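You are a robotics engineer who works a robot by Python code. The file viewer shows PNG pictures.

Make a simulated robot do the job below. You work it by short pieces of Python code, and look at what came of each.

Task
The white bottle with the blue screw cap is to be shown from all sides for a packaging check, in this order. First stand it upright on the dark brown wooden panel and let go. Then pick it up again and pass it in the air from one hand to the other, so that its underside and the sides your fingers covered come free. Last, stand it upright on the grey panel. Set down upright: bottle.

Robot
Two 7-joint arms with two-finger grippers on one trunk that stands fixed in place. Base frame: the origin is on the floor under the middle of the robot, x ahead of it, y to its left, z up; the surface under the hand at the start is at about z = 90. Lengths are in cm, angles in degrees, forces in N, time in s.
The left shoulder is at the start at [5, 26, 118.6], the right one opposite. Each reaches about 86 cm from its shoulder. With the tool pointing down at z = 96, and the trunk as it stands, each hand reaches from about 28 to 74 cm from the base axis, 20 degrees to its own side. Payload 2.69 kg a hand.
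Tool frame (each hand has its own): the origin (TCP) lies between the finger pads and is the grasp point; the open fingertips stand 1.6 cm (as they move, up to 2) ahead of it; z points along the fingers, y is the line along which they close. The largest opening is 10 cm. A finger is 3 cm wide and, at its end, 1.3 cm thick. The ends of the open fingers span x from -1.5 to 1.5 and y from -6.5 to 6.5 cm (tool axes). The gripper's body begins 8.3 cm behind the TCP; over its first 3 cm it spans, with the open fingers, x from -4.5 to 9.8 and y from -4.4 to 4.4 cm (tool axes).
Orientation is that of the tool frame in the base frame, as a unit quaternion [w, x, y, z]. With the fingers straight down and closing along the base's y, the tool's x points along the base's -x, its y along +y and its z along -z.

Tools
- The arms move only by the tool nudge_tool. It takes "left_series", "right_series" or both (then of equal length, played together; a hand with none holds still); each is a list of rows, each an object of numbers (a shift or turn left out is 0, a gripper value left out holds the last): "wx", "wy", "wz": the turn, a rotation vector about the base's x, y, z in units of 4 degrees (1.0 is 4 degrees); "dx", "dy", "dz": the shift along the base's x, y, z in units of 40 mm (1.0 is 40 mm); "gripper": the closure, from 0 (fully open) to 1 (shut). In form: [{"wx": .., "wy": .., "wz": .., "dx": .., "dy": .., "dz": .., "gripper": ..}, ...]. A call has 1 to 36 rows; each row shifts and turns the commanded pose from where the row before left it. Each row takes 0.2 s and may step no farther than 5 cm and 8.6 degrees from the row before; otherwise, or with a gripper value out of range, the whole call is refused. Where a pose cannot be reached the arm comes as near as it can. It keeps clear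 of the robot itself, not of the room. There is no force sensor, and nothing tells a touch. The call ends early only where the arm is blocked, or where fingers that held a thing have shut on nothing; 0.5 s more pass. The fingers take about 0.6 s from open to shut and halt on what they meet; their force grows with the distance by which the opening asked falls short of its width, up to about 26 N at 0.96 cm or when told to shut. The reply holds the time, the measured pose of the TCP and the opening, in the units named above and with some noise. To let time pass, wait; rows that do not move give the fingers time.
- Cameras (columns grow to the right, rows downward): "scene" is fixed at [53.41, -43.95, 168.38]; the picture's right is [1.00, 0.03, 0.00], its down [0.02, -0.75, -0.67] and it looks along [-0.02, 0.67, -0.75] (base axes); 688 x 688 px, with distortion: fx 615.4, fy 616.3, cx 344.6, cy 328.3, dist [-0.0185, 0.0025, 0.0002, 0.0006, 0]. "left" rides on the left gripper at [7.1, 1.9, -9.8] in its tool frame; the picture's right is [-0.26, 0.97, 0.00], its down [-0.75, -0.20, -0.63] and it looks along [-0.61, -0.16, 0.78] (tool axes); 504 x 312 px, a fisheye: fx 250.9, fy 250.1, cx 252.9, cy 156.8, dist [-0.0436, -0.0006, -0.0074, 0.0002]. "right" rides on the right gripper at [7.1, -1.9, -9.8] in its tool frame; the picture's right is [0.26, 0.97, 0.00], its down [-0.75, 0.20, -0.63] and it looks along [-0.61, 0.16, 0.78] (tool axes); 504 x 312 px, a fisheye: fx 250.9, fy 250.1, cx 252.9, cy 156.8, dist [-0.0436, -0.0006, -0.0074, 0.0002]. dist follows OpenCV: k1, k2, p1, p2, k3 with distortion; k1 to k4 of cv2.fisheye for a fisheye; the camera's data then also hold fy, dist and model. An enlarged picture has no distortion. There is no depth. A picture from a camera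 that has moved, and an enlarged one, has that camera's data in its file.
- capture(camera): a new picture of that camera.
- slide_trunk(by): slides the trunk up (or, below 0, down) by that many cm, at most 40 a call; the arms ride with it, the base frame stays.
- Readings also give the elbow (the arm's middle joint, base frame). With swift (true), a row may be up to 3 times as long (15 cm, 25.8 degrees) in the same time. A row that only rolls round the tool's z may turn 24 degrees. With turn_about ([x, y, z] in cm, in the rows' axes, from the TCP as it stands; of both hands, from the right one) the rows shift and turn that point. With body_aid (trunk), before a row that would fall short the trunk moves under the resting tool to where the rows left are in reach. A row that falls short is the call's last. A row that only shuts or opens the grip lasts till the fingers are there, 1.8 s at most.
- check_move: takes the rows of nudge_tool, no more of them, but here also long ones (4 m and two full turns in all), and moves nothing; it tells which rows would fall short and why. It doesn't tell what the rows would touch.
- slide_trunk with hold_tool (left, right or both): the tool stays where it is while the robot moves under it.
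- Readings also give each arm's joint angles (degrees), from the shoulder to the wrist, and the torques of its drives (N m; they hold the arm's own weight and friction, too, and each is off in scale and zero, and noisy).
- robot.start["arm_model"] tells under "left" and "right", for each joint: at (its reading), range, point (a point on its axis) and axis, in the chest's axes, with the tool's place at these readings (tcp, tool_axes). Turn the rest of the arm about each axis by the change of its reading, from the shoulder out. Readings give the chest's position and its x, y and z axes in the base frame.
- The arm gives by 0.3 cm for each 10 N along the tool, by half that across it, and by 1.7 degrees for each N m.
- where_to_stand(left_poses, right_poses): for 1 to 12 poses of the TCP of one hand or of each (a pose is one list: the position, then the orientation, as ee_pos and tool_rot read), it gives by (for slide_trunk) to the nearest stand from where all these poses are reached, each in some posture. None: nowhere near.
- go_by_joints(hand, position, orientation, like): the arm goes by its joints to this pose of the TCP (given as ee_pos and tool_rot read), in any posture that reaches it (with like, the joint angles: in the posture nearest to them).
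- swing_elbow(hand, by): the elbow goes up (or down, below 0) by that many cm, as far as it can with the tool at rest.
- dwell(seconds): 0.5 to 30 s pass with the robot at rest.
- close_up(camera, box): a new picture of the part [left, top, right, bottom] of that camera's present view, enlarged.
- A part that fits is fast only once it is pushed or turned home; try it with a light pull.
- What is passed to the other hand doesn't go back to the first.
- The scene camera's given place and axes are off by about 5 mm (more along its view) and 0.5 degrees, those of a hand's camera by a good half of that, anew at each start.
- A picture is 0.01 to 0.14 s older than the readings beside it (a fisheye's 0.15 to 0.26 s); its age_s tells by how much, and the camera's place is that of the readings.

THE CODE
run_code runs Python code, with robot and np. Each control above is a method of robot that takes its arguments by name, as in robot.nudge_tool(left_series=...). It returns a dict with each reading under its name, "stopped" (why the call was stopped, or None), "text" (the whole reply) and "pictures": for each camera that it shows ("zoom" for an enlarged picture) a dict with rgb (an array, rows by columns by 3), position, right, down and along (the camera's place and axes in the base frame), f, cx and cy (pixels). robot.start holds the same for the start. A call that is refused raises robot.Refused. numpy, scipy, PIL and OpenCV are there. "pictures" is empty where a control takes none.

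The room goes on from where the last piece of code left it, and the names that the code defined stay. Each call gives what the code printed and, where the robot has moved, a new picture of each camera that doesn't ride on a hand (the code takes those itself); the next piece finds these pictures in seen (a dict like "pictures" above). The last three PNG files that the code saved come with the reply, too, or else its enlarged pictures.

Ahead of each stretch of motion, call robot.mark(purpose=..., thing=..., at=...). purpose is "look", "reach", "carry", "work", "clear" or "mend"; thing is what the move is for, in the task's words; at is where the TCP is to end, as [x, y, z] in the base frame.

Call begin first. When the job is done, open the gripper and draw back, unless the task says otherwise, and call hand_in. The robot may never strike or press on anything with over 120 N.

Request:
begin()

```text
The code runs in /workdir/runs/start0.
t: 0.0
left_ee_pos: [35.69, 26.69, 121.2]
left_tool_rot: [0.0, 0.0, 1.0, 0.0]
left_width: 10.02
left_joint angles: [-13.3, 135.1, 39.8, 114.8, -42.5, 87.1, -134.8]
left_joint torques: [9.08, 5.25, 5.01, -5.28, -0.02, 0.02, -0.12]
left_elbow: [11.96, 48.34, 141.97]
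right_ee_pos: [43.97, -7.7, 119.82]
right_tool_rot: [0.0, 0.0, 1.0, 0.0]
right_width: 9.99
right_joint angles: [103.9, 20.1, -69.8, 91.8, -74.9, 113.9, -102.8]
right_joint torques: [14.83, -0.73, 6.24, -2.63, -0.23, 0.11, -0.04]
right_elbow: [35.58, -35.48, 127.03]
trunk travel left (down, up): [-24.4, 7.9]
chest position: [0.08, -0.03, 118.59]
chest axes: [[1.0, 0.0, 0.0], [0.0, 1.0, 0.0], [0.0, 0.0, 1.0]]
at 0 s; pictures: scene
```

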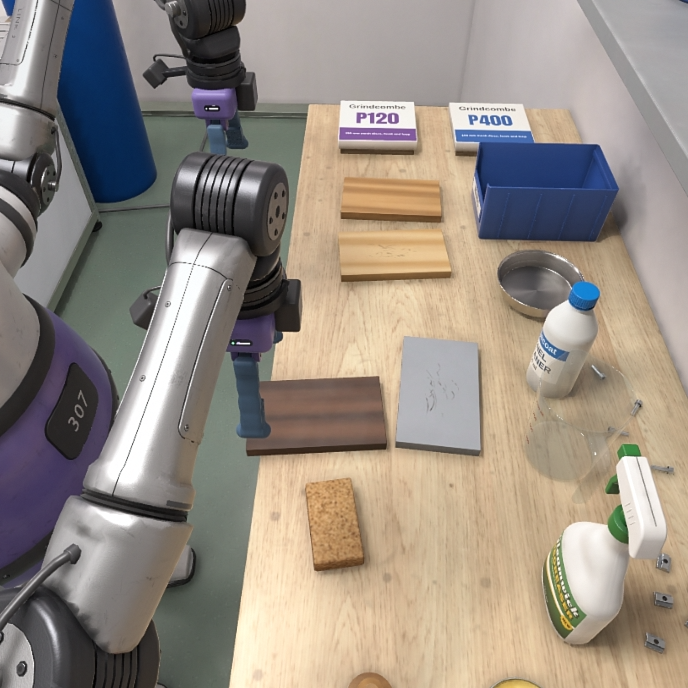

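```python
import numpy as np, cv2
from PIL import Image
print(robot.start.keys())
print(robot.start['arm_model'])
p=robot.start['pictures']['scene']
print({k:v for k,v in p.items() if k!='rgb'})
z=robot.close_up(camera='scene',box=[470,240,688,500])
print({k:v for k,v in z['pictures']['zoom'].items() if k!='rgb'})
zb=z['pictures']['zoom']
Image.fromarray(zb['rgb']).save('z1.png')
l=robot.capture(camera='left'); r=robot.capture(camera='right')
L0=l['pictures']['left']; R0=r['pictures']['right']
Image.fromarray(L0['rgb']).resize((1008,624)).save('l.png')
Image.fromarray(R0['rgb']).resize((1008,624)).save('r.png')
print({k:v for k,v in R0.items() if k!='rgb'})
```

```text
dict_keys(['stopped', 'text', 't', 'left_ee_pos', 'left_tool_rot', 'left_width', 'left_joint angles', 'left_joint torques', 'left_elbow', 'right_ee_pos', 'right_tool_rot', 'right_width', 'right_joint angles', 'right_joint torques', 'right_elbow', 'trunk travel left (down, up)', 'chest position', 'chest axes', 'pictures', 'arm_model'])
{'left': {'at': [-13.31, 135.09, 39.83, 114.77, -42.54, 87.14, -134.85], 'range': [[-66.0, 170.0], [-23.0, 147.0], [-147.0, 147.0], [2.0, 144.0], [-164.0, 164.0], [-115.0, 115.0], [-172.0, 172.0]], 'point': [[5.0, 19.14, 0.0], [5.0, 26.0, 0.0], [6.61, 32.99, 6.82], [12.08, 48.39, 23.27], [20.31, 42.05, 24.23], [35.65, 26.65, 23.15], [35.65, 26.65, 17.65]], 'axis': [[0.0, -1.0, 0.0], [0.9731, 0.0, -0.2302], [-0.163, -0.706, -0.6892], [0.4985, 0.5439, -0.6751], [-0.7048, 0.7076, 0.0497], [0.7085, 0.7057, 0.0003], [-0.0003, -0.0001, 1.0]], 'slides': [False, False, False, False, False, False, False], 'tcp': [35.65, 26.65, 2.65], 'tool_axes': [[-1.0, -0.0007, -0.0003], [-0.0007, 1.0, 0.0001], [0.0003, 0.0001, -1.0]]}, 'right': {'at': [103.89, 20.1, -69.79, 91.77, -74.89, 113.92,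 -102.75], 'range': [[-66.0, 170.0], [-23.0, 147.0], [-147.0, 147.0], [2.0, 144.0], [-164.0, 164.0], [-115.0, 115.0], [-172.0, 172.0]], 'point': [[5.0, -19.14, 0.0], [5.0, -26.0, 0.0], [14.03, -29.4, 2.23], [35.54, -35.58, 8.26], [39.45, -27.08, 12.89], [43.84, -7.69, 21.72], [43.84, -7.69, 16.22]], 'axis': [[0.0, -1.0, 0.0], [0.2401, 0.0, -0.9708], [0.9116, -0.3437, 0.2254], [-0.3405, -0.3243, 0.8825], [0.2019, 0.8915, 0.4055], [-0.9753, 0.2208, 0.0002], [-0.0002, 0.0001, -1.0]], 'slides': [False, False, False, False, False, False, False], 'tcp': [43.84, -7.68, 1.22], 'tool_axes': [[-1.0, 0.0, 0.0002], [0.0, 1.0, 0.0001], [-0.0002, 0.0001, -1.0]]}}
{'position': array([ 53.41, -43.95, 168.38]), 'right': array([0.9997, 0.0264, 0.    ]), 'down': array([ 0.0197, -0.7459, -0.6657]), 'along': array([-0.0176,  0.6655, -0.7462]), 'f': 615.4, 'cx': 344.6, 'cy': 328.3, 'fy': 616.3, 'dist': array([-0.0185,  0.0025,  0.0002,  0.0006,  0.    ]), 'model': 'radial', 'age_s': 0.097}
{'position': array([ 53.41, -43.95, 168.38]), 'right': array([0.9997, 0.0264, 0.    ]), 'down': array([ 0.0197, -0.7459, -0.6657]), 'along': array([-0.0176,  0.6655, -0.7462]), 'f': 1621.1, 'cx': -275.5, 'cy': 233.6, 'age_s': 0.097}
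{'position': array([ 36.75,  -9.63, 129.64]), 'right': array([-2.579e-01,  9.662e-01, -5.000e-04]), 'down': array([0.7502, 0.2006, 0.6301]), 'along': array([ 0.6088,  0.1621, -0.7766]), 'f': 250.9, 'cx': 252.9, 'cy': 156.8, 'fy': 250.1, 'dist': array([-0.0436, -0.0006, -0.0074,  0.0002]), 'model': 'fisheye', 'age_s': 0.185}
at 0 s; pictures: z1.png, l.png, r.png
```

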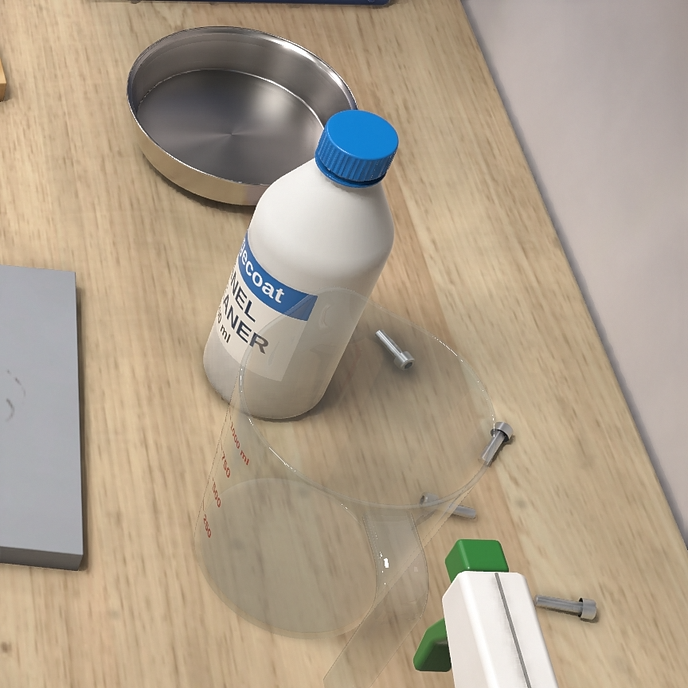

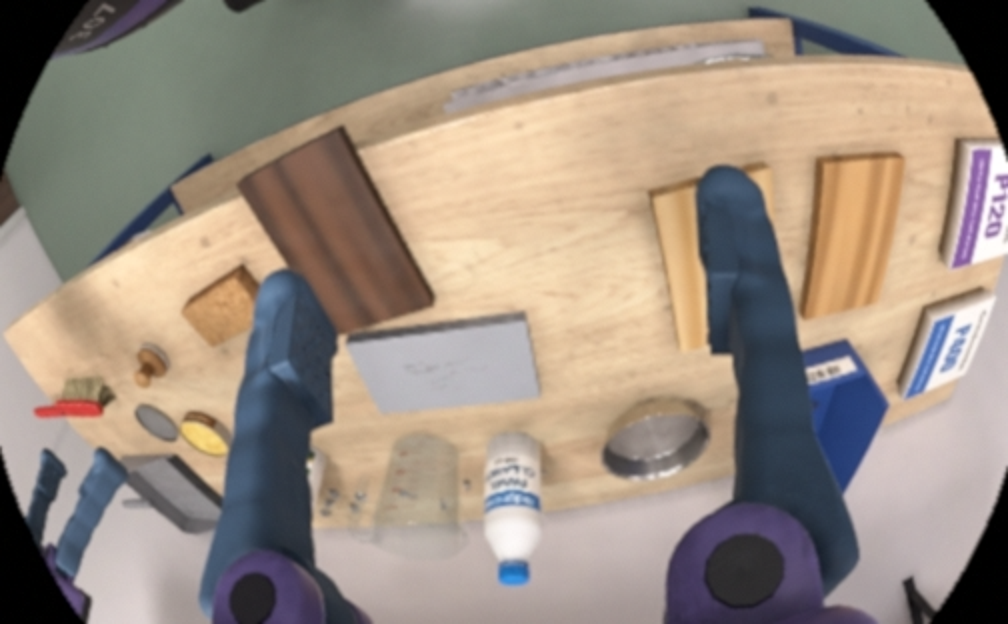

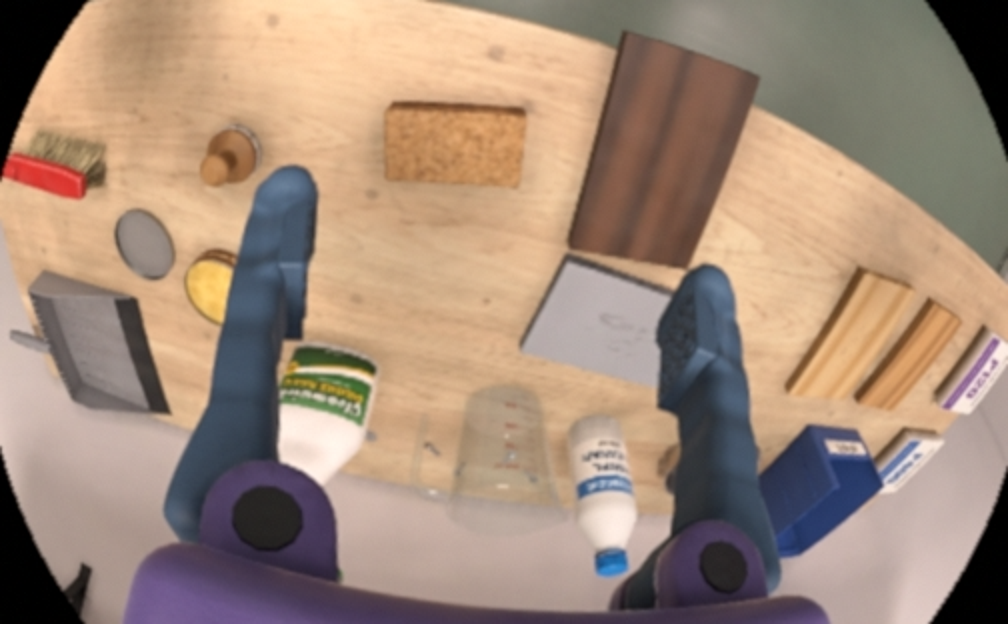

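```python
S0=robot.start['pictures']['scene']
def ray(p,u,v):
    fy=p.get('fy',p['f'])
    K=np.array([[p['f'],0,p['cx']],[0,fy,p['cy']],[0,0,1.]])
    pt=np.array([[[u,v]]],float)
    m=p.get('model')
    if m=='fisheye': x,y=cv2.fisheye.undistortPoints(pt,K,np.array(p['dist'],float))[0,0]
    elif m=='radial': x,y=cv2.undistortPoints(pt,K,np.array(p['dist'],float))[0,0]
    else: x,y=(u-p['cx'])/p['f'],(v-p['cy'])/fy
    d=x*np.array(p['right'])+y*np.array(p['down'])+np.array(p['along'])
    return np.array(p['position'],float),d/np.linalg.norm(d)
def proj(p,X):
    X=np.atleast_2d(np.array(X,float))-p['position']
    c=np.stack([X@p['right'],X@p['down'],X@p['along']],1)
    fy=p.get('fy',p['f'])
    K=np.array([[p['f'],0,p['cx']],[0,fy,p['cy']],[0,0,1.]])
    m=p.get('model')
    if m=='fisheye': return cv2.fisheye.projectPoints(c[None],np.zeros(3),np.zeros(3),K,np.array(p['dist'],float))[0][0]
    d=np.array(p['dist'],float) if m=='radial' else np.zeros(5)
    return cv2.projectPoints(c,np.zeros(3),np.zeros(3),K,d)[0][:,0]
def onz(p,u,v,z):
    o,d=ray(p,u,v); return o+d*(z-o[2])/d[2]
def tri(obs):
    A=np.zeros((3,3));b=np.zeros(3);rs=[]
    for p,u,v in obs:
        o,d=ray(p,u,v);M=np.eye(3)-np.outer(d,d);A+=M;b+=M@o;rs.append((o,M))
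    X=np.linalg.solve(A,b)
    return X.round(2),[round(float(np.linalg.norm(M@(X-o))),2) for o,M in rs]
def zoom(cam,box,name):
    z=robot.close_up(camera=cam,box=box)['pictures']['zoom']
    Image.fromarray(z['rgb']).save(name); return z
zp=zoom('scene',[230,300,500,500],'a.png')
zl=zoom('left',[205,200,305,300],'b.png')
zr=zoom('right',[250,195,350,295],'c.png')
print(zp['rgb'].shape,zl['rgb'].shape,zr['rgb'].shape)
print(tri([(zb,362,135),(L0,514/2,578/2),(R0,611/2,570/2)]))
```

```text
(688, 688, 3) (504, 504, 3) (504, 504, 3)
(array([ 84.03,  14.96, 110.11]), [0.46, 0.26, 0.21])
at 0 s; pictures: a.png, b.png, c.png
```

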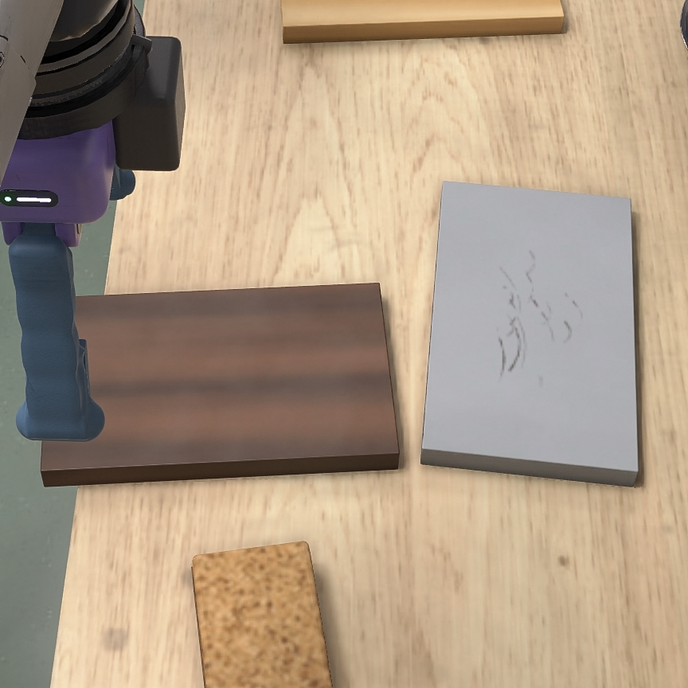

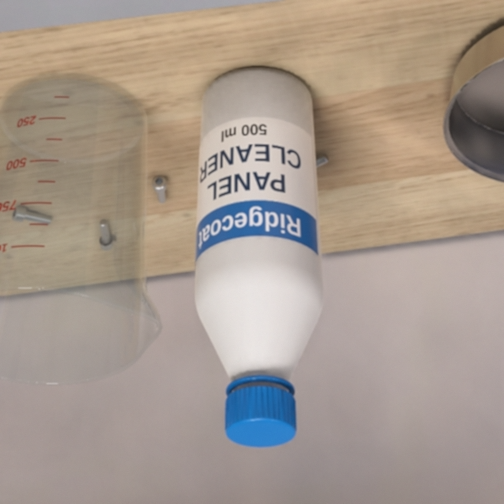

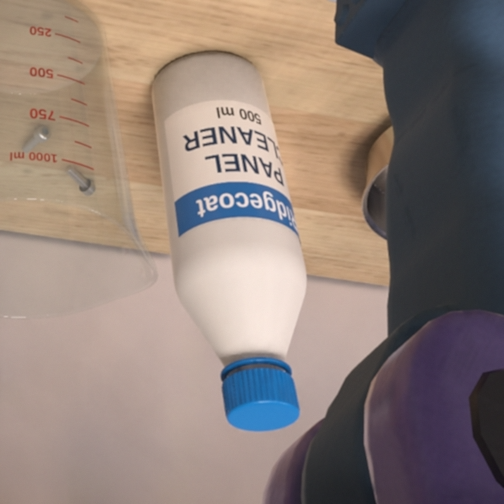

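```python
print('cap top',tri([(zb,362,135),(zl,261,433),(zr,263,415)]))
# panel corners
print('brown x+ y-',tri([(zp,398,454),(L0,340/2,333/2),(R0,570/2,247/2)]))
print('brown x+ y+',tri([(zp,380,283),(L0,433/2,303/2),(R0,688/2,268/2)]))
print('brown x- y-',tri([(zp,41,472),(L0,239/2,185/2),(R0,624/2,32/2)]))
print('grey x- y-',tri([(zp,422,449),(L0,348/2,342/2),(R0,567/2,258/2)]))
print('grey x+ y-',tri([(zp,638,471),(L0,382/2,413/2),(R0,523/2,350/2)]))
print('grey x- y+',tri([(zp,443,181),(L0,524/2,318/2)]))
print('grey x+ y+',tri([(zp,630,198),(L0,540/2,396/2)]))
for z in (90,91,91.5,92):
    print(z,[onz(zp,u,v,z).round(1) for u,v in [(398,454),(380,283),(41,472),(422,449),(638,471),(443,181),(630,198)]])
print('bottom', onz(zp,398,469,90),onz(zp,44,487,90),onz(zp,421,463,90),onz(zp,636,486,90))
zl2=zoom('left',[105,45,285,225],'a.png')
zr2=zoom('right',[240,5,420,185],'b.png')
```

```text
cap top (array([ 83.99,  14.99, 110.28]), [0.33, 0.14, 0.26])
brown x+ y- (array([57.83,  2.16, 91.52]), [0.52, 0.32, 0.27])
brown x+ y+ (array([56.74, 13.9 , 91.68]), [0.75, 0.54, 0.24])
brown x- y- (array([38.05,  0.23, 91.88]), [0.52, 0.31, 0.46])
grey x- y- (array([59.18,  2.43, 91.49]), [0.6, 0.21, 0.43])
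grey x+ y- (array([71.09,  1.38, 91.75]), [0.5, 0.25, 0.3])
grey x- y+ (array([60.97, 22.31, 91.85]), [0.61, 0.61])
grey x+ y+ (array([73.02, 21.27, 91.83]), [0.48, 0.48])
90 [array([58.3,  3.6, 90. ]), array([57.4, 15.9, 90. ]), array([37.9,  1.9, 90. ]), array([59.6,  3.9, 90. ]), array([71.9,  2.8, 90. ]), array([61.6, 24.5, 90. ]), array([73.9, 23.3, 90. ])]
91 [array([58.2,  3. , 91. ]), array([57.3, 15.1, 91. ]), array([38.1,  1.3, 91. ]), array([59.6,  3.3, 91. ]), array([71.7,  2.2, 91. ]), array([61.5, 23.6, 91. ]), array([73.6, 22.5, 91. ])]
91.5 [array([58.2,  2.7, 91.5]), array([57.3, 14.7, 91.5]), array([38.2,  1. , 91.5]), array([59.5,  3. , 91.5]), array([71.6,  1.9, 91.5]), array([61.5, 23.2, 91.5]), array([73.5, 22. , 91.5])]
92 [array([58.1,  2.4, 92. ]), array([57.3, 14.4, 92. ]), array([38.3,  0.7, 92. ]), array([59.5,  2.7, 92. ]), array([71.5,  1.6, 92. ]), array([61.4, 22.7, 92. ]), array([73.3, 21.6, 92. ])]
bottom [58.23525575  2.58651852 90.        ] [38.17642666  0.89438821 90.        ] [59.55961823  3.01348903 90.        ] [71.69253986  1.84352974 90.        ]
at 0 s; pictures: a.png, b.png
```

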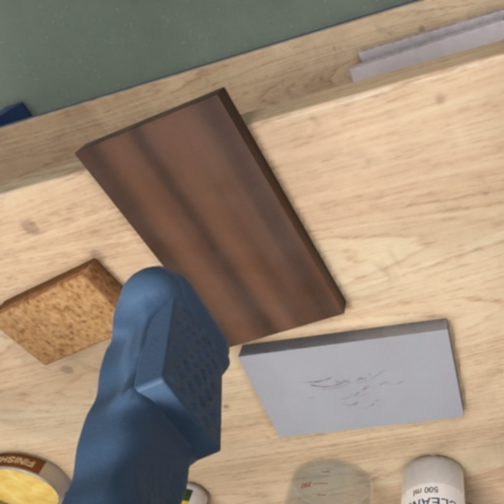

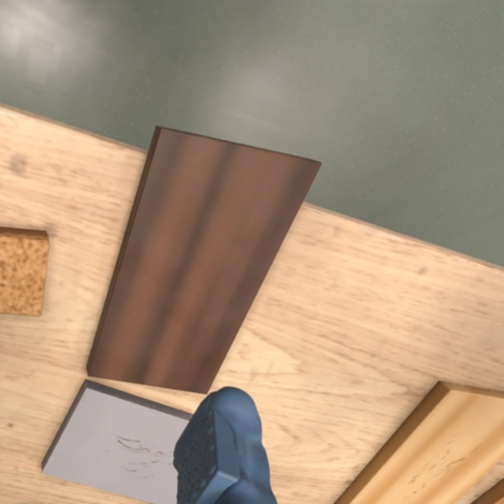

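```python
def circ(c,r,z,n=72):
    t=np.linspace(0,2*np.pi,n); return np.stack([c[0]+r*np.cos(t),c[1]+r*np.sin(t),np.full(n,z)],1)
def overlay(p,curves,name,scale=1):
    im=np.ascontiguousarray(p['rgb']).copy()
    if scale!=1: im=cv2.resize(im,None,fx=scale,fy=scale,interpolation=cv2.INTER_CUBIC)
    for c in curves:
        uv=(proj(p,c)+0.5)*scale-0.5
        cv2.polylines(im,[(uv*16).astype(np.int32)],False,(255,0,0),1,cv2.LINE_AA,4)
    if name: Image.fromarray(im).save(name)
    return im
def axdist(p,u,v,c):
    o,d=ray(p,u,v); t=((np.array(c)-o[:2])@d[:2])/(d[:2]@d[:2]); X=o+t*d
    n=np.array([-d[1],d[0]])/np.linalg.norm(d[:2])
    return round(float((X[:2]-c)@n),2),round(float(X[2]),2)
c=np.array([84.0,15.0])
for nm,p,pts in [('L',zl,[(202,100),(313,100),(196,240),(319,240),(195,300),(323,302),(226,376),(294,378),(226,425),(297,425)]),('R',zr,[(153,90),(263,80),(172,240),(299,225),(177,290),(306,280),(222,360),(288,355)]),('S',zb,[(205,355),(330,385),(252,215),(392,250)])]:
    print(nm,[axdist(p,u,v,c) for u,v in pts])
zl3=zoom('left',[165,195,285,315-3],'x.png')
zr3=zoom('right',[200,175,330,305],'x.png')
# beaker base and rim in scene zoom
base=np.array([onz(zb,u,v,90.2) for u,v in [(197,550),(275,478),(378,570),(300,638),(230,610),(340,500)]])
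def fitc(P):
    A=np.c_[2*P[:,:2],np.ones(len(P))]; s=np.linalg.lstsq(A,(P[:,:2]**2).sum(1),rcond=None)[0]; return s[:2].round(2),np.sqrt(s[2]+s[:2]@s[:2]).round(2)
print(fitc(base))
for z in (103,104,105,106):
    print(z,fitc(np.array([onz(zb,u,v,z) for u,v in [(241,385),(280,462),(400,508),(470,488),(496,420),(450,343),(340,288)]])))
cur=[circ(c,3.4,90.1),circ(c,3.4,103.5),circ(c,1.75,110.25),circ(c,1.75,108)]
bc=fitc(base)[0]
cur+=[circ(bc,5,90.2),circ(bc,5.9,105)]
overlay(zb,cur,'a.png');overlay(zl3,cur,'b.png',1.5);overlay(zr3,cur,'c.png',1.5);
```

```text
L [(-3.76, 90.14), (3.62, 90.24), (-3.83, 99.95), (3.43, 100.01), (-3.76, 103.51), (3.44, 103.68), (-1.97, 107.51), (1.65, 107.64), (-1.95, 109.9), (1.71, 109.93)]
R [(-3.51, 89.97), (3.64, 90.37), (-3.45, 100.49), (3.78, 100.48), (-3.51, 103.42), (3.48, 103.62), (-1.63, 107.24), (1.75, 107.31)]
S [(3.5, 90.52), (-3.63, 92.17), (3.68, 102.97), (-3.58, 104.06)]
(array([83.07,  2.98]), np.float64(5.01))
103 (array([83.91,  4.53]), np.float64(6.42))
104 (array([83.45,  3.79]), np.float64(6.32))
105 (array([82.98,  3.05]), np.float64(6.22))
106 (array([82.51,  2.31]), np.float64(6.13))
at 0 s; pictures: a.png, b.png, c.png
```

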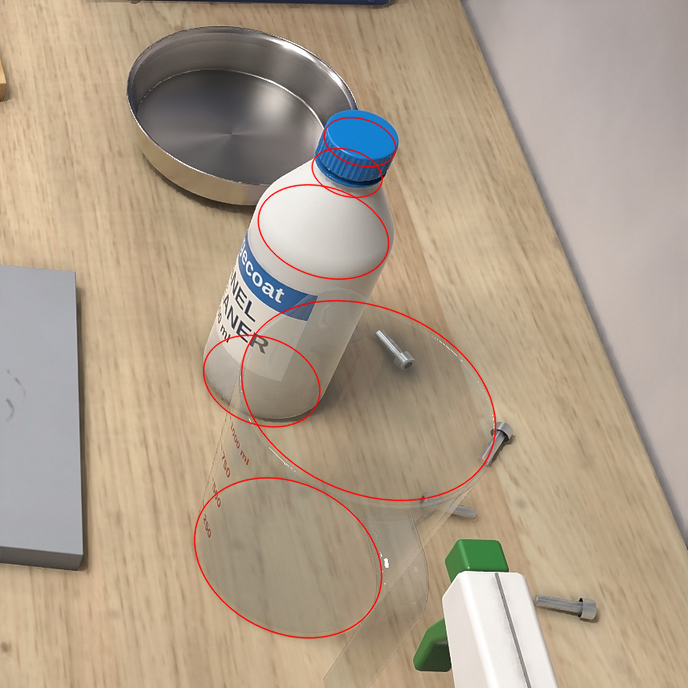

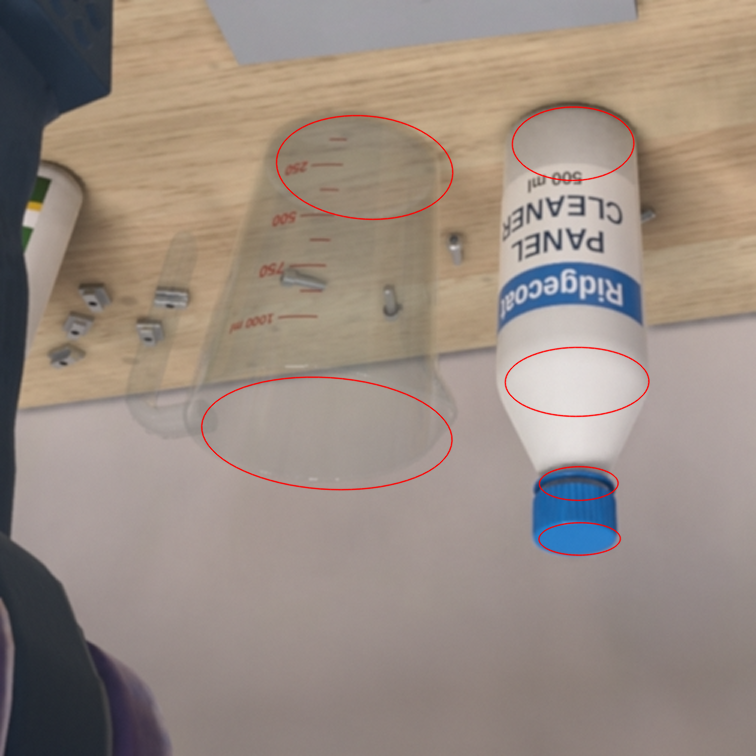

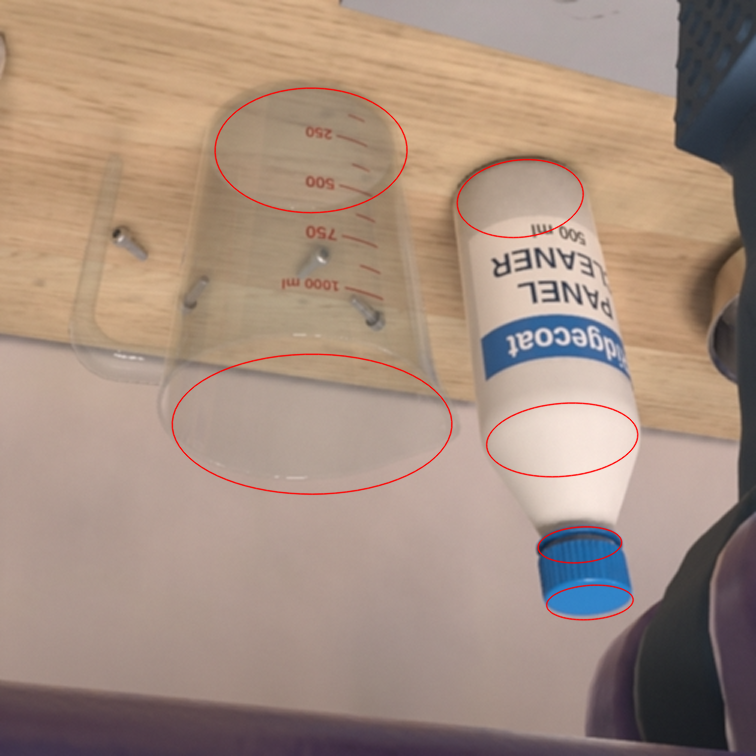

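```python
from scipy.spatial.transform import Rotation as Rot, Slerp
def q2R(q): return Rot.from_quat([q[1],q[2],q[3],q[0]]).as_matrix()
def R2q(R):
    q=Rot.from_matrix(R).as_quat(); return [float(q[3]),float(q[0]),float(q[1]),float(q[2])]
st=robot.start
def toolpt(p,u,v,x,hand,s):
    R=q2R(s[hand+'_tool_rot']);P=np.array(s[hand+'_ee_pos'])
    o,d=ray(p,u,v);o=R.T@(o-P);d=R.T@d
    return (o+d*(x-o[0])/d[0]).round(2)
for u,v in [(712,275),(712,352),(735,352),(735,275),(725,168),(700,200),(765,220),(800,350),(850,550),(745,570),(735,480),(330,422),(298,372),(270,355),(283,272),(240,370),(203,600),(253,598),(310,540)]:
    print((u,v),toolpt(L0,u/2,v/2,1.5,'left',l),toolpt(L0,u/2,v/2,0.7,'left',l))
a=zoom('scene',[130,40,270,180],'a.png')
b=zoom('scene',[120,250,320,450],'b.png')
c_=zoom('left',[70,30,450,312],'c.png')
```

```text
Traceback (most recent call last):
  File "code5", line 12, in <module>
    print((u,v),toolpt(L0,u/2,v/2,1.5,'left',l),toolpt(L0,u/2,v/2,0.7,'left',l))
                ~~~~~~^^^^^^^^^^^^^^^^^^^^^^^^^
  File "code5", line 8, in toolpt
    R=q2R(s[hand+'_tool_rot']);P=np.array(s[hand+'_ee_pos'])
          ~^^^^^^^^^^^^^^^^^^
KeyError: 'left_tool_rot'
at 0 s; pictures: none, as the robot has not moved
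```

```python
for u,v in [(712,275),(712,352),(735,352),(735,275),(725,168),(700,200),(765,220),(800,350),(850,550),(745,570),(735,480),(330,422),(298,372),(270,355),(283,272),(240,370),(203,600),(253,598),(310,540)]:
    print((u,v),toolpt(L0,u/2,v/2,1.5,'left',st),toolpt(L0,u/2,v/2,0.7,'left',st))
a=zoom('scene',[130,40,270,180],'a.png')
b=zoom('scene',[120,250,320,450],'b.png')
c_=zoom('left',[70,30,450,312],'c.png')
```

```text
(712, 275) [ 1.5   4.29 -2.75] [ 0.7   4.63 -1.74]
(712, 352) [ 1.5   3.68 -4.61] [ 0.7   3.93 -3.87]
(735, 352) [ 1.5   4.03 -4.72] [ 0.7   4.33 -3.99]
(735, 275) [ 1.5   4.71 -2.88] [ 0.7   5.11 -1.9 ]
(725, 168) [1.5  6.22 1.46] [0.7  6.84 3.06]
(700, 200) [1.5  5.   0.04] [0.7  5.44 1.44]
(765, 220) [ 1.5   6.09 -1.28] [ 0.7   6.68 -0.07]
(800, 350) [ 1.5   5.07 -5.01] [ 0.7   5.53 -4.32]
(850, 550) [ 1.5   4.54 -8.33] [ 0.7   4.92 -8.12]
(745, 570) [ 1.5   3.19 -8.11] [ 0.7   3.37 -7.87]
(735, 480) [ 1.5   3.36 -6.87] [ 0.7   3.56 -6.45]
(330, 422) [ 1.5  -2.78 -4.63] [ 0.7  -3.45 -3.89]
(298, 372) [ 1.5  -4.02 -3.13] [ 0.7  -4.86 -2.18]
(270, 355) [ 1.5  -5.12 -2.35] [ 0.7  -6.12 -1.3 ]
(283, 272) [ 1.5  -6.33  1.46] [ 0.7  -7.5   3.06]
(240, 370) [ 1.5  -5.94 -2.67] [ 0.7  -7.05 -1.66]
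(203, 600) [ 1.5  -4.57 -8.27] [ 0.7  -5.49 -8.05]
(253, 598) [ 1.5  -3.45 -8.06] [ 0.7  -4.21 -7.81]
(310, 540) [ 1.5  -2.58 -6.98] [ 0.7  -3.22 -6.58]
at 0 s; pictures: a.png, b.png, c.png
```

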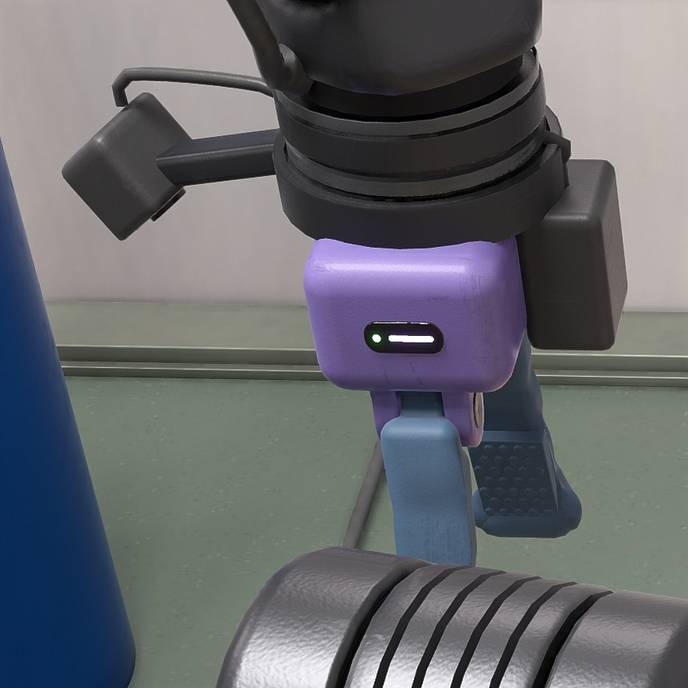

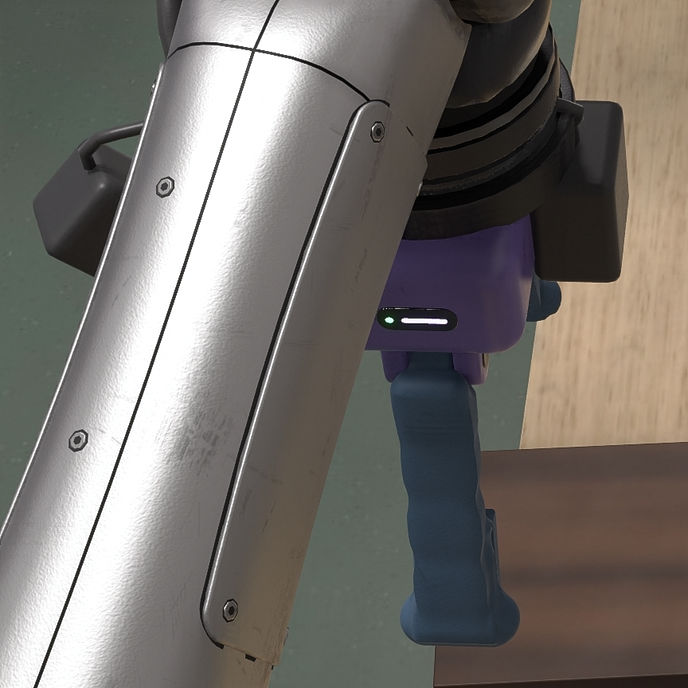

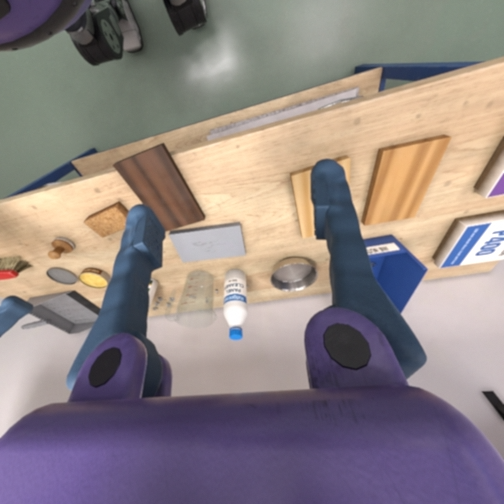

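```python
def Rt(yaw,tilt):
    y,t=np.radians([yaw,tilt])
    z=np.array([np.cos(t)*np.cos(y),np.cos(t)*np.sin(y),-np.sin(t)]); yy=np.array([-np.sin(y),np.cos(y),0])
    return np.stack([np.cross(yy,z),yy,z],1)
def hd(yaw): return np.array([np.cos(np.radians(yaw)),np.sin(np.radians(yaw)),0])
UP=np.array([0,0,1.])
cmd={h:(np.array(st[h+'_ee_pos'],float),q2R(st[h+'_tool_rot'])) for h in('left','right')}
grip={'left':0.,'right':0.}
from scipy.ndimage import gaussian_filter1d
def plan(start,wps,v=3.5,w=7.0,smooth=0.7,n=None):
    P=[np.array(start[0],float)]+[np.array(p,float) for p,_ in wps]; Rs=[start[1]]+[R for _,R in wps]
    T=[0]
    for i in range(1,len(P)):
        a=np.degrees(Rot.from_matrix(Rs[i]@Rs[i-1].T).magnitude())
        T.append(T[-1]+max(np.linalg.norm(P[i]-P[i-1])/v,a/w,1e-3))
    T=np.array(T); pad=2.2*smooth; dt=0.02
    tt=np.arange(-pad,T[-1]+pad+dt,dt); tc=np.clip(tt,0,T[-1])
    pos=np.stack([np.interp(tc,T,np.array(P)[:,k]) for k in range(3)],1)
    q=Slerp(T,Rot.from_matrix(np.array(Rs)))(tc).as_quat()
    for i in range(1,len(q)):
        if q[i]@q[i-1]<0:q[i]*=-1
    pos=gaussian_filter1d(pos,smooth/dt,axis=0,mode='nearest'); q=gaussian_filter1d(q,smooth/dt,axis=0,mode='nearest')
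    n=n or int(np.ceil(tt[-1]-tt[0]))
    idx=np.round(np.linspace(0,len(tt)-1,n+1)).astype(int)[1:]
    out=[(pos[i],Rot.from_quat(q[i]).as_matrix()) for i in idx]; out[-1]=(P[-1],Rs[-1])
    return out
def rows(start,poses,g=None):
    p0,R0_=start; out=[]
    for i,(p,R) in enumerate(poses):
        d=(p-p0)/4; wv=np.degrees(Rot.from_matrix(R@R0_.T).as_rotvec())/4
        r=dict(dx=float(d[0]),dy=float(d[1]),dz=float(d[2]),wx=float(wv[0]),wy=float(wv[1]),wz=float(wv[2]))
        if g is not None: r['gripper']=float(g if np.isscalar(g) else g[i])
        out.append(r); p0,R0_=p,R
    return out
def show(r):
    print('stopped',r['stopped'],'t',r['t'],'chest',r['chest position'])
    for h in('left','right'):
        R=q2R(r[h+'_tool_rot']); z=R[:,2]
        print(h,r[h+'_ee_pos'],'yaw %.1f tilt %.1f roll %.1f'%(np.degrees(np.arctan2(-R[0,1],R[1,1])),np.degrees(np.arcsin(np.clip(-z[2],-1,1))),np.degrees(np.arcsin(R[2,1]))),'w',r[h+'_width'],r[h+'_joint angles'],r[h+'_joint torques'],'elbow',r[h+'_elbow'])
B0=np.array([84.0,14.9,90.0]); Y1=-15; T1=25; H1=9.3
G1=B0+UP*H1
pre=G1-hd(Y1)*10+UP*2
p1=plan(cmd['left'],[(pre-hd(Y1)*6+UP*2.5,Rt(Y1,T1+4)),(pre,Rt(Y1,T1))])
r1=rows(cmd['left'],p1,0.06)
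print(len(r1))
BR=np.array([49,7.5,91.6])
rest=[(G1,Rt(Y1,T1)),(G1+[-3,2,4],Rt(Y1,T1)),(BR+UP*(H1+3),Rt(-50,T1)),(BR+UP*H1,Rt(-50,T1)),(BR+UP*8-hd(-50)*7,Rt(-50,28)),(BR+UP*5,Rt(-50,28)),(np.array([54,6,106.6]),Rt(-50,28))]
print(robot.check_move(left_series=r1+rows(p1[-1],rest))['text'])
rr=[(np.array([54,6,112.3])-hd(42)*11,Rt(42,25)),(np.array([54,6,112.3]),Rt(42,25)),(np.array([66,11.9,102.3]),Rt(42,25))]
print(robot.check_move(right_series=rows(cmd['right'],rr))['text'])
```

```text
16
left hand would fall short: row 13, 14, 15, 16, 17, 18, 19, 20, 21, 22, 23 (row 13: joint 1, 2 at its end (1 is at the shoulder); short by 0.6 cm and 1.0 degrees; another posture of the arm reaches the last pose; with body_aid the robot looks for a place from which the rows are in reach)
every row is in reach
at 0 s; pictures: scene
```

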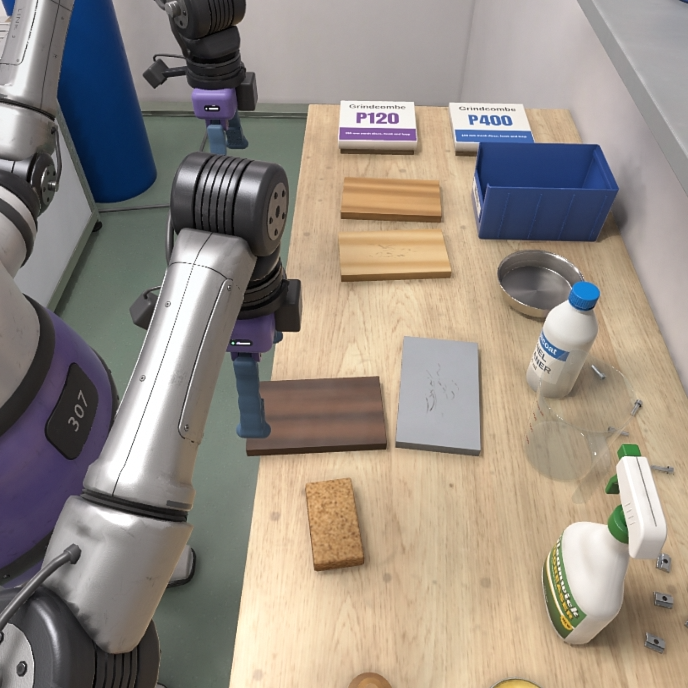

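```python
from scipy.optimize import least_squares
AM=robot.start['arm_model']; CH=np.array(st['chest position'])
def fk(h,q,ch=None):
    ch=CH if ch is None else np.array(ch)
    m=AM[h];R=np.eye(3);t=np.zeros(3);pts=[]
    for i in range(7):
        p=np.array(m['point'][i]);a=np.array(m['axis'][i]);a=a/np.linalg.norm(a)
        pts.append(R@p+t+ch)
        Ri=Rot.from_rotvec(a*np.radians(q[i]-m['at'][i])).as_matrix()
        t=R@(p-Ri@p)+t;R=R@Ri
    return R@np.array(m['tcp'])+t+ch,R@np.array(m['tool_axes']).T,np.array(pts)
def ik(h,P,R,q0,wq=0.002):
    rg=np.array(AM[h]['range']);q0=np.clip(np.array(q0,float),rg[:,0]+.1,rg[:,1]-.1)
    def f(q):
        p,Rq,_=fk(h,q);return np.r_[p-P,np.degrees(Rot.from_matrix(Rq@R.T).as_rotvec())*.5,(q-q0)*wq]
    s=least_squares(f,q0,bounds=(rg[:,0],rg[:,1]),max_nfev=60);return s.x,np.linalg.norm(s.fun[:6])
np.set_printoptions(precision=1,suppress=True,linewidth=160)
qL=np.array(st['left_joint angles'])
rng=np.random.default_rng(0);rg=np.array(AM['left']['range'])
Pt=np.array([66,20,108.]);Rtg=Rt(-15,30)
sols=[]
for k in range(40):
    q,e=ik('left',Pt,Rtg,rng.uniform(rg[:,0],rg[:,1]))
    if e<.1: sols.append(q)
sols.sort(key=lambda q:np.linalg.norm(q-qL))
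for q in sols:
    path=np.array([fk('left',qL+(q-qL)*s)[0] for s in np.linspace(0,1,21)])
    d=path-path[0];u=d[-1]/np.linalg.norm(d[-1]);dev=np.linalg.norm(d-np.outer(np.clip(d@u,0,np.linalg.norm(d[-1])),u),axis=1).max()
    print(q,'elbow',fk('left',q)[2][3],'dev %.0f zmin %.0f'%(dev,path[:,2].min()))
```

```text
[ -66.   136.6   57.5  102.5 -139.4   35.4 -100.8] elbow [ 28.5  47.4 127.8] dev 5 zmin 108
[  44.4   22.4  -22.7  102.5 -153.7   74.5 -164.3] elbow [27.9 37.8 97.9] dev 26 zmin 103
[  64.4   43.1  -56.5  102.5 -142.    59.8 -139.2] elbow [ 28.3  47.3 108.7] dev 26 zmin 105
[  86.3   48.4  -85.8  102.5 -138.3   49.1 -123.6] elbow [ 28.5  49.3 117.2] dev 26 zmin 105
[ 104.    46.8 -108.9  102.6 -137.9   40.8 -110.6] elbow [ 28.5  48.7 123.7] dev 26 zmin 104
[ 110.8   44.8 -118.1  102.6 -138.8   37.2 -104.2] elbow [ 28.5  47.9 126.5] dev 26 zmin 104
[ 39.3  -3.9   0.9 102.5   9.7 -83.2 -11. ] elbow [27.5 23.8 94.4] dev 35 zmin 108
[ 39.3  -2.4  -0.3 102.5  10.6 -82.9  -9.5] elbow [27.5 24.6 94.3] dev 35 zmin 108
[-66.  136.6  57.5 102.5  40.6 -35.5  79.2] elbow [ 28.5  47.4 127.8] dev 18 zmin 108
[-66.  136.6  57.5 102.5  40.5 -35.5  79.3] elbow [ 28.5  47.4 127.8] dev 18 zmin 108
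[-61.3 139.1  50.7 102.5  38.9 -32.6  85.4] elbow [ 28.5  46.4 130. ] dev 17 zmin 108
[ 48.   29.  -30.5 102.5  30.1 -71.   22.7] elbow [ 28.1  41.1 100.2] dev 29 zmin 108
[-52.  147.   36.1 102.5  31.3 -26.1 104. ] elbow [ 28.4  43.  134.8] dev 14 zmin 108
[ 57.8  39.2 -46.9 102.6  35.7 -63.7  34.9] elbow [ 28.2  45.7 105.6] dev 26 zmin 108
[ 67.9  44.6 -61.2 102.6  38.9 -57.9  43.5] elbow [ 28.4  47.9 110.2] dev 25 zmin 108
[ 76.3  47.1 -72.6 102.6  40.5 -53.7  49.6] elbow [ 28.4  48.8 113.5] dev 23 zmin 108
[ 81.2  47.9 -79.1 102.6  41.2 -51.4  52.9] elbow [ 28.4  49.1 115.3] dev 22 zmin 108
[ 81.6  48.  -79.7 102.6  41.2 -51.2  53.3] elbow [ 28.4  49.2 115.5] dev 22 zmin 108
[ 88.4  48.5 -88.4 102.6  41.9 -48.2  57.8] elbow [ 28.5  49.3 118. ] dev 21 zmin 108
[ 89.6  48.5 -90.  102.6  42.  -47.6  58.6] elbow [ 28.5  49.3 118.4] dev 21 zmin 108
[ 93.7  48.3 -95.4 102.6  42.2 -45.7  61.5] elbow [ 28.5  49.3 119.9] dev 20 zmin 108
[ 100.5   47.5 -104.3  102.6   42.2  -42.5   66.6] elbow [ 28.5  49.  122.4] dev 19 zmin 108
[ 115.    43.  -123.9  102.5   40.3  -34.9   80.4] elbow [ 28.5  47.2 128.3] dev 16 zmin 108
[ 129.1   31.7 -145.9  102.6   29.5  -25.3  107.4] elbow [ 28.4  42.3 135.4] dev 11 zmin 107
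at 0 s; pictures: none, as the robot has not moved
```

```python
for z in (130,140,150): print('shelf',onz(S0,578,0,z),onz(S0,688,190,z))
route=[(pre,Rt(Y1,T1))]+rest
for like in ([104,46.8,-108.9,102.6,-137.9,40.8,-110.6],[110,45,-117,102.5,41,-37,75]):
    q,e=ik('left',Pt,Rtg,like)
    print('POSTURE',q)
    for s in np.linspace(0,1,9):
        p,R,pts=fk('left',qL+(q-qL)*s);print('  ',p,R[:,2]*10,'elbow',pts[3],'wrist',pts[5])
    cur_=(Pt,Rtg)
    for wp in route:
        for p,R in plan(cur_,[wp]): q,e=ik('left',p,R,q)
        print(wp[0],q,round(e,2),fk('left',q)[2][3]);cur_=wp
q=np.array(st['right_joint angles']);cur_=cmd['right']
for wp in rr:
    for p,R in plan(cur_,[wp]): q,e=ik('right',p,R,q)
    print(wp[0],q,round(e,2),fk('right',q)[2][3]);cur_=wp
```

```text
shelf [ 88.3  62.2 130. ] [ 88.1  10.7 130. ]
shelf [ 79.2  34.6 140. ] [ 79.1  -3.5 140. ]
shelf [ 70.1   6.9 150. ] [ 70.  -17.8 150. ]
POSTURE [ 104.    46.8 -108.9  102.5 -137.9   40.8 -110.6]
   [ 35.7  26.6 121.2] [ -0.  -0. -10.] elbow [ 12.2  48.4 141.9] wrist [ 35.7  26.6 141.7]
   [ 39.3  36.8 121.5] [ 2.3 -0.5 -9.7] elbow [  6.5  52.9 137.7] wrist [ 34.6  37.8 141.4]
   [ 41.5  45.1 118.7] [ 4.  -0.7 -9.2] elbow [  3.4  56.3 131.6] wrist [ 33.4  46.6 137.5]
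   [ 44.5  49.2 113.7] [ 5.1 -0.9 -8.6] elbow [  3.5  58.4 125. ] wrist [ 34.1  51.1 131.3]
   [ 49.   48.5 108.5] [ 5.8 -1.2 -8.1] elbow [  6.6  59.  119.4] wrist [ 37.2  50.9 125.1]
   [ 54.7  43.3 105.1] [ 6.4 -1.5 -7.5] elbow [ 12.   58.2 116. ] wrist [ 41.5  46.4 120.5]
   [ 60.   35.5 104.3] [ 7.1 -1.8 -6.9] elbow [ 18.4  56.1 115.6] wrist [ 45.5  39.1 118.4]
   [ 63.8  27.1 105.6] [ 7.7 -2.  -6. ] elbow [ 24.3  52.8 118.4] wrist [ 47.9  31.1 117.9]
   [ 66.  20. 108.] [ 8.4 -2.2 -5. ] elbow [ 28.5  48.7 123.8] wrist [ 48.9  24.6 118.3]
[ 74.3  17.5 101.3] [  90.1   34.5 -105.2   80.6 -153.2   30.5 -103.4] 0.0 [ 33.4  43.1 118.1]
[84.  14.9 99.3] [  89.8   12.3 -118.5   41.5 -123.3   11.7 -120.7] 0.0 [ 37.7  31.3 117.5]
[ 81.   16.9 103.3] [  94.6   22.8 -113.2   59.2 -134.2   19.4 -114.2] 0.0 [ 36.2  37.1 120.3]
[ 49.    7.5 103.9] [  95.8   52.7 -108.6  126.6 -154.6   25.4 -112.9] 0.0 [ 26.5  51.1 120.1]
[ 49.    7.5 100.9] [  89.1   52.5 -106.9  125.2 -161.2   25.2 -111.4] 0.0 [ 26.7  51.  117.7]
[44.5 12.9 99.6] [  93.    64.6 -113.9  133.5 -158.7   22.5 -117.4] 0.0 [ 20.9  55.  118.6]
[49.   7.5 96.6] [  84.5   50.6 -107.8  122.3 -164.    25.3 -111.8] 0.0 [ 27.3  50.3 115.8]
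[ 54.    6.  106.6] [ 108.7   43.7 -116.6  116.  -138.6   19.6 -117.7] 0.0 [ 29.1  47.5 125.8]
POSTURE [ 110.1   45.  -117.2  102.6   41.4  -37.6   75.1]
   [ 35.7  26.6 121.2] [ -0.  -0. -10.] elbow [ 12.2  48.4 141.9] wrist [ 35.7  26.6 141.7]
   [ 38.2  29.  123.4] [ 1.8 -4.5 -8.7] elbow [  6.2  53.  137.6] wrist [ 34.5  38.2 141.3]
   [ 41.9  32.  126.2] [ 4.2 -7.4 -5.3] elbow [  3.2  56.4 131.3] wrist [ 33.3  47.1 137.1]
   [ 46.5  35.3 127.7] [ 6.  -7.9 -1.4] elbow [  3.5  58.5 124.5] wrist [ 34.2  51.4 130.6]
   [ 52.3  36.6 126.6] [ 7.2 -6.9  1.2] elbow [  7.   59.  118.9] wrist [ 37.5  50.6 124.2]
   [ 58.5  33.6 123.1] [ 8.  -5.8  1.6] elbow [ 12.8  58.  116. ] wrist [ 42.1  45.5 119.8]
   [ 63.3  27.1 118.2] [ 8.5 -5.2  0.1] elbow [ 19.3  55.7 116.3] wrist [ 45.9  37.8 118. ]
   [ 65.6  20.8 112.6] [ 8.6 -4.5 -2.5] elbow [ 25.   52.3 120. ] wrist [ 48.   30.1 117.7]
   [ 66.  20. 108.] [ 8.4 -2.2 -5. ] elbow [ 28.5  48.1 126.2] wrist [ 48.9  24.6 118.3]
[ 74.3  17.5 101.3] [  94.1   33.4 -111.7   80.6   25.3  -28.9   83.1] 0.0 [ 33.6  42.6 119.9]
[84.  14.9 99.3] [  92.8   10.3 -128.6   41.5   54.7   -8.7   70.9] 0.0 [ 37.9  30.3 118.9]
[ 81.   16.9 103.3] [  98.4   21.  -121.8   59.2   43.9  -16.5   75.2] 0.0 [ 36.3  36.2 122.1]
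[ 49.    7.5 103.9] [ 101.    51.4 -114.5  126.6   20.   -24.    74.8] 0.0 [ 26.8  50.6 122. ]
[ 49.    7.5 100.9] [  93.9   51.4 -112.4  125.2   13.6  -24.3   76.1] 0.0 [ 27.1  50.6 119.3]
[44.5 12.9 99.6] [  98.7   63.3 -120.4  133.5   15.5  -21.6   70. ] 0.0 [ 21.4  54.7 120.1]
[49.   7.5 96.6] [  89.2   49.5 -113.2  122.3   10.8  -24.6   75.8] 0.0 [ 27.9  49.9 117.5]
[ 54.    6.  106.6] [ 113.5   41.7 -122.5  116.    33.9  -17.    72.8] 0.0 [ 29.1  46.7 127.9]
[ 45.8  -1.4 112.3] [  80.7   38.9  -75.5  132.8 -142.8   61.5 -119.8] 0.0 [ 31.7 -45.2 114.7]
[ 54.    6.  112.3] [  82.5   23.9  -77.7  110.6 -142.5   55.7 -124.9] 0.0 [ 35.8 -37.6 115. ]
[ 66.   11.9 102.3] [  76.7    8.4  -83.9   74.6 -144.    34.1 -134.6] 0.0 [ 37.2 -28.9 111.2]
at 0 s; pictures: none, as the robot has not moved
```

```python
Pt=np.array([71,18.4,104.]);Rtg=Rt(-15,26)
q,e=ik('left',Pt,Rtg,[100,40,-110,90,38,-35,72]);print(q,e)
for s in np.linspace(0,1,7): print(fk('left',qL+(q-qL)*s)[0])
robot.mark(purpose='reach',thing='white bottle with the blue screw cap',at=G1.tolist())
r=robot.go_by_joints(hand='left',position=Pt.tolist(),orientation=R2q(Rtg),like=q.tolist())
show(r); cmd['left']=(Pt,Rtg)
L1=robot.capture(camera='left')['pictures']['left']
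cur=[circ(B0,3.6,90.1),circ(B0,3.6,103.5),circ(B0,1.8,110.25),circ([82.7,2.4],5,90.2),circ([82.7,2.4],6.1,104.8)]
overlay(L1,cur,'a.png',2)
zl=zoom('left',[130,40,402,312],'b.png')
```

```text
[  95.6   39.8 -107.6   90.7   30.   -34.7   76.6] 0.0002845821995908691
[ 35.7  26.6 121.2]
[ 40.4  30.8 124.1]
[ 46.8  36.5 126.1]
[ 54.8  39.7 123.4]
[ 63.6  35.2 116.8]
[ 69.3  24.8 109.5]
[ 71.   18.4 104. ]
stopped None t 4.6 chest [-0.07, -0.05, 118.57]
left [70.95, 18.37, 103.99] yaw -15.2 tilt 25.8 roll 0.0 w 10.02 [92.3, 40.4, -102.9, 90.6, 30.4, -35.8, 72.8] [17.48, -0.29, 7.96, -1.16, -0.49, 0.32, -0.15] elbow [31.56, 46.0, 119.0]
right [43.93, -7.69, 119.83] yaw -0.0 tilt 90.0 roll 0.0 w 9.99 [103.8, 20.1, -69.8, 91.8, -74.9, 113.9, -102.7] [14.57, -0.02, 6.23, -2.55, -0.25, 0.1, -0.02] elbow [35.58, -35.48, 127.03]
at 5 s; pictures: scene, a.png, b.png
```

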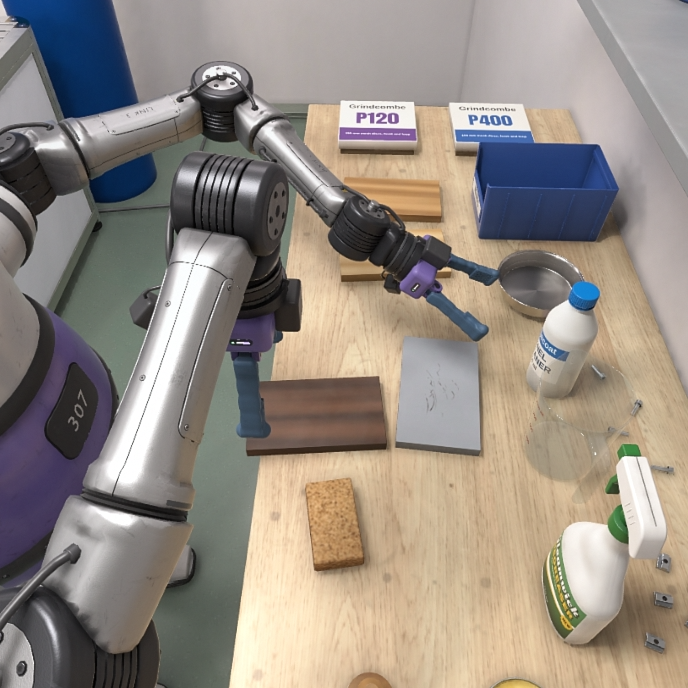

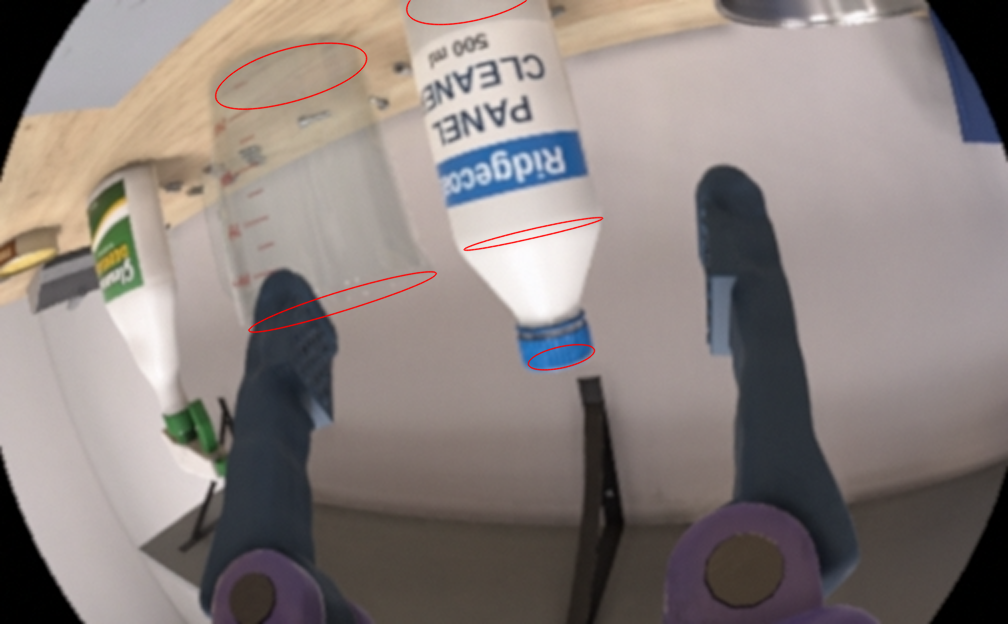

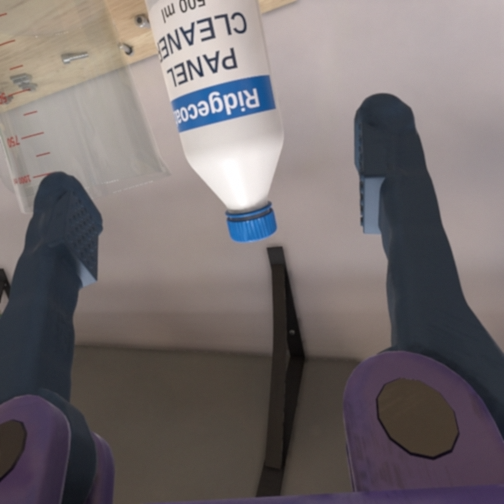

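```python
zl=zoom('left',[140,0,340,200],'b.png')
overlay(zl,cur,'a.png',2);
for u,v in [(405,5),(549,5),(455,240),(602,215),(520,350),(592,340),(366,70),(388,160),(405,215),(432,272)]:
    print((u,v),axdist(L1,u/2,v/2,B0[:2]))
```

```text
(405, 5) (-3.59, 89.72)
(549, 5) (3.75, 91.84)
(455, 240) (-3.89, 102.97)
(602, 215) (3.64, 103.39)
(520, 350) (-2.02, 109.41)
(592, 340) (1.82, 109.74)
(366, 70) (-6.27, 93.24)
(388, 160) (-6.17, 98.23)
(405, 215) (-5.99, 101.12)
(432, 272) (-5.4, 104.22)
at 5 s; pictures: b.png, a.png
```

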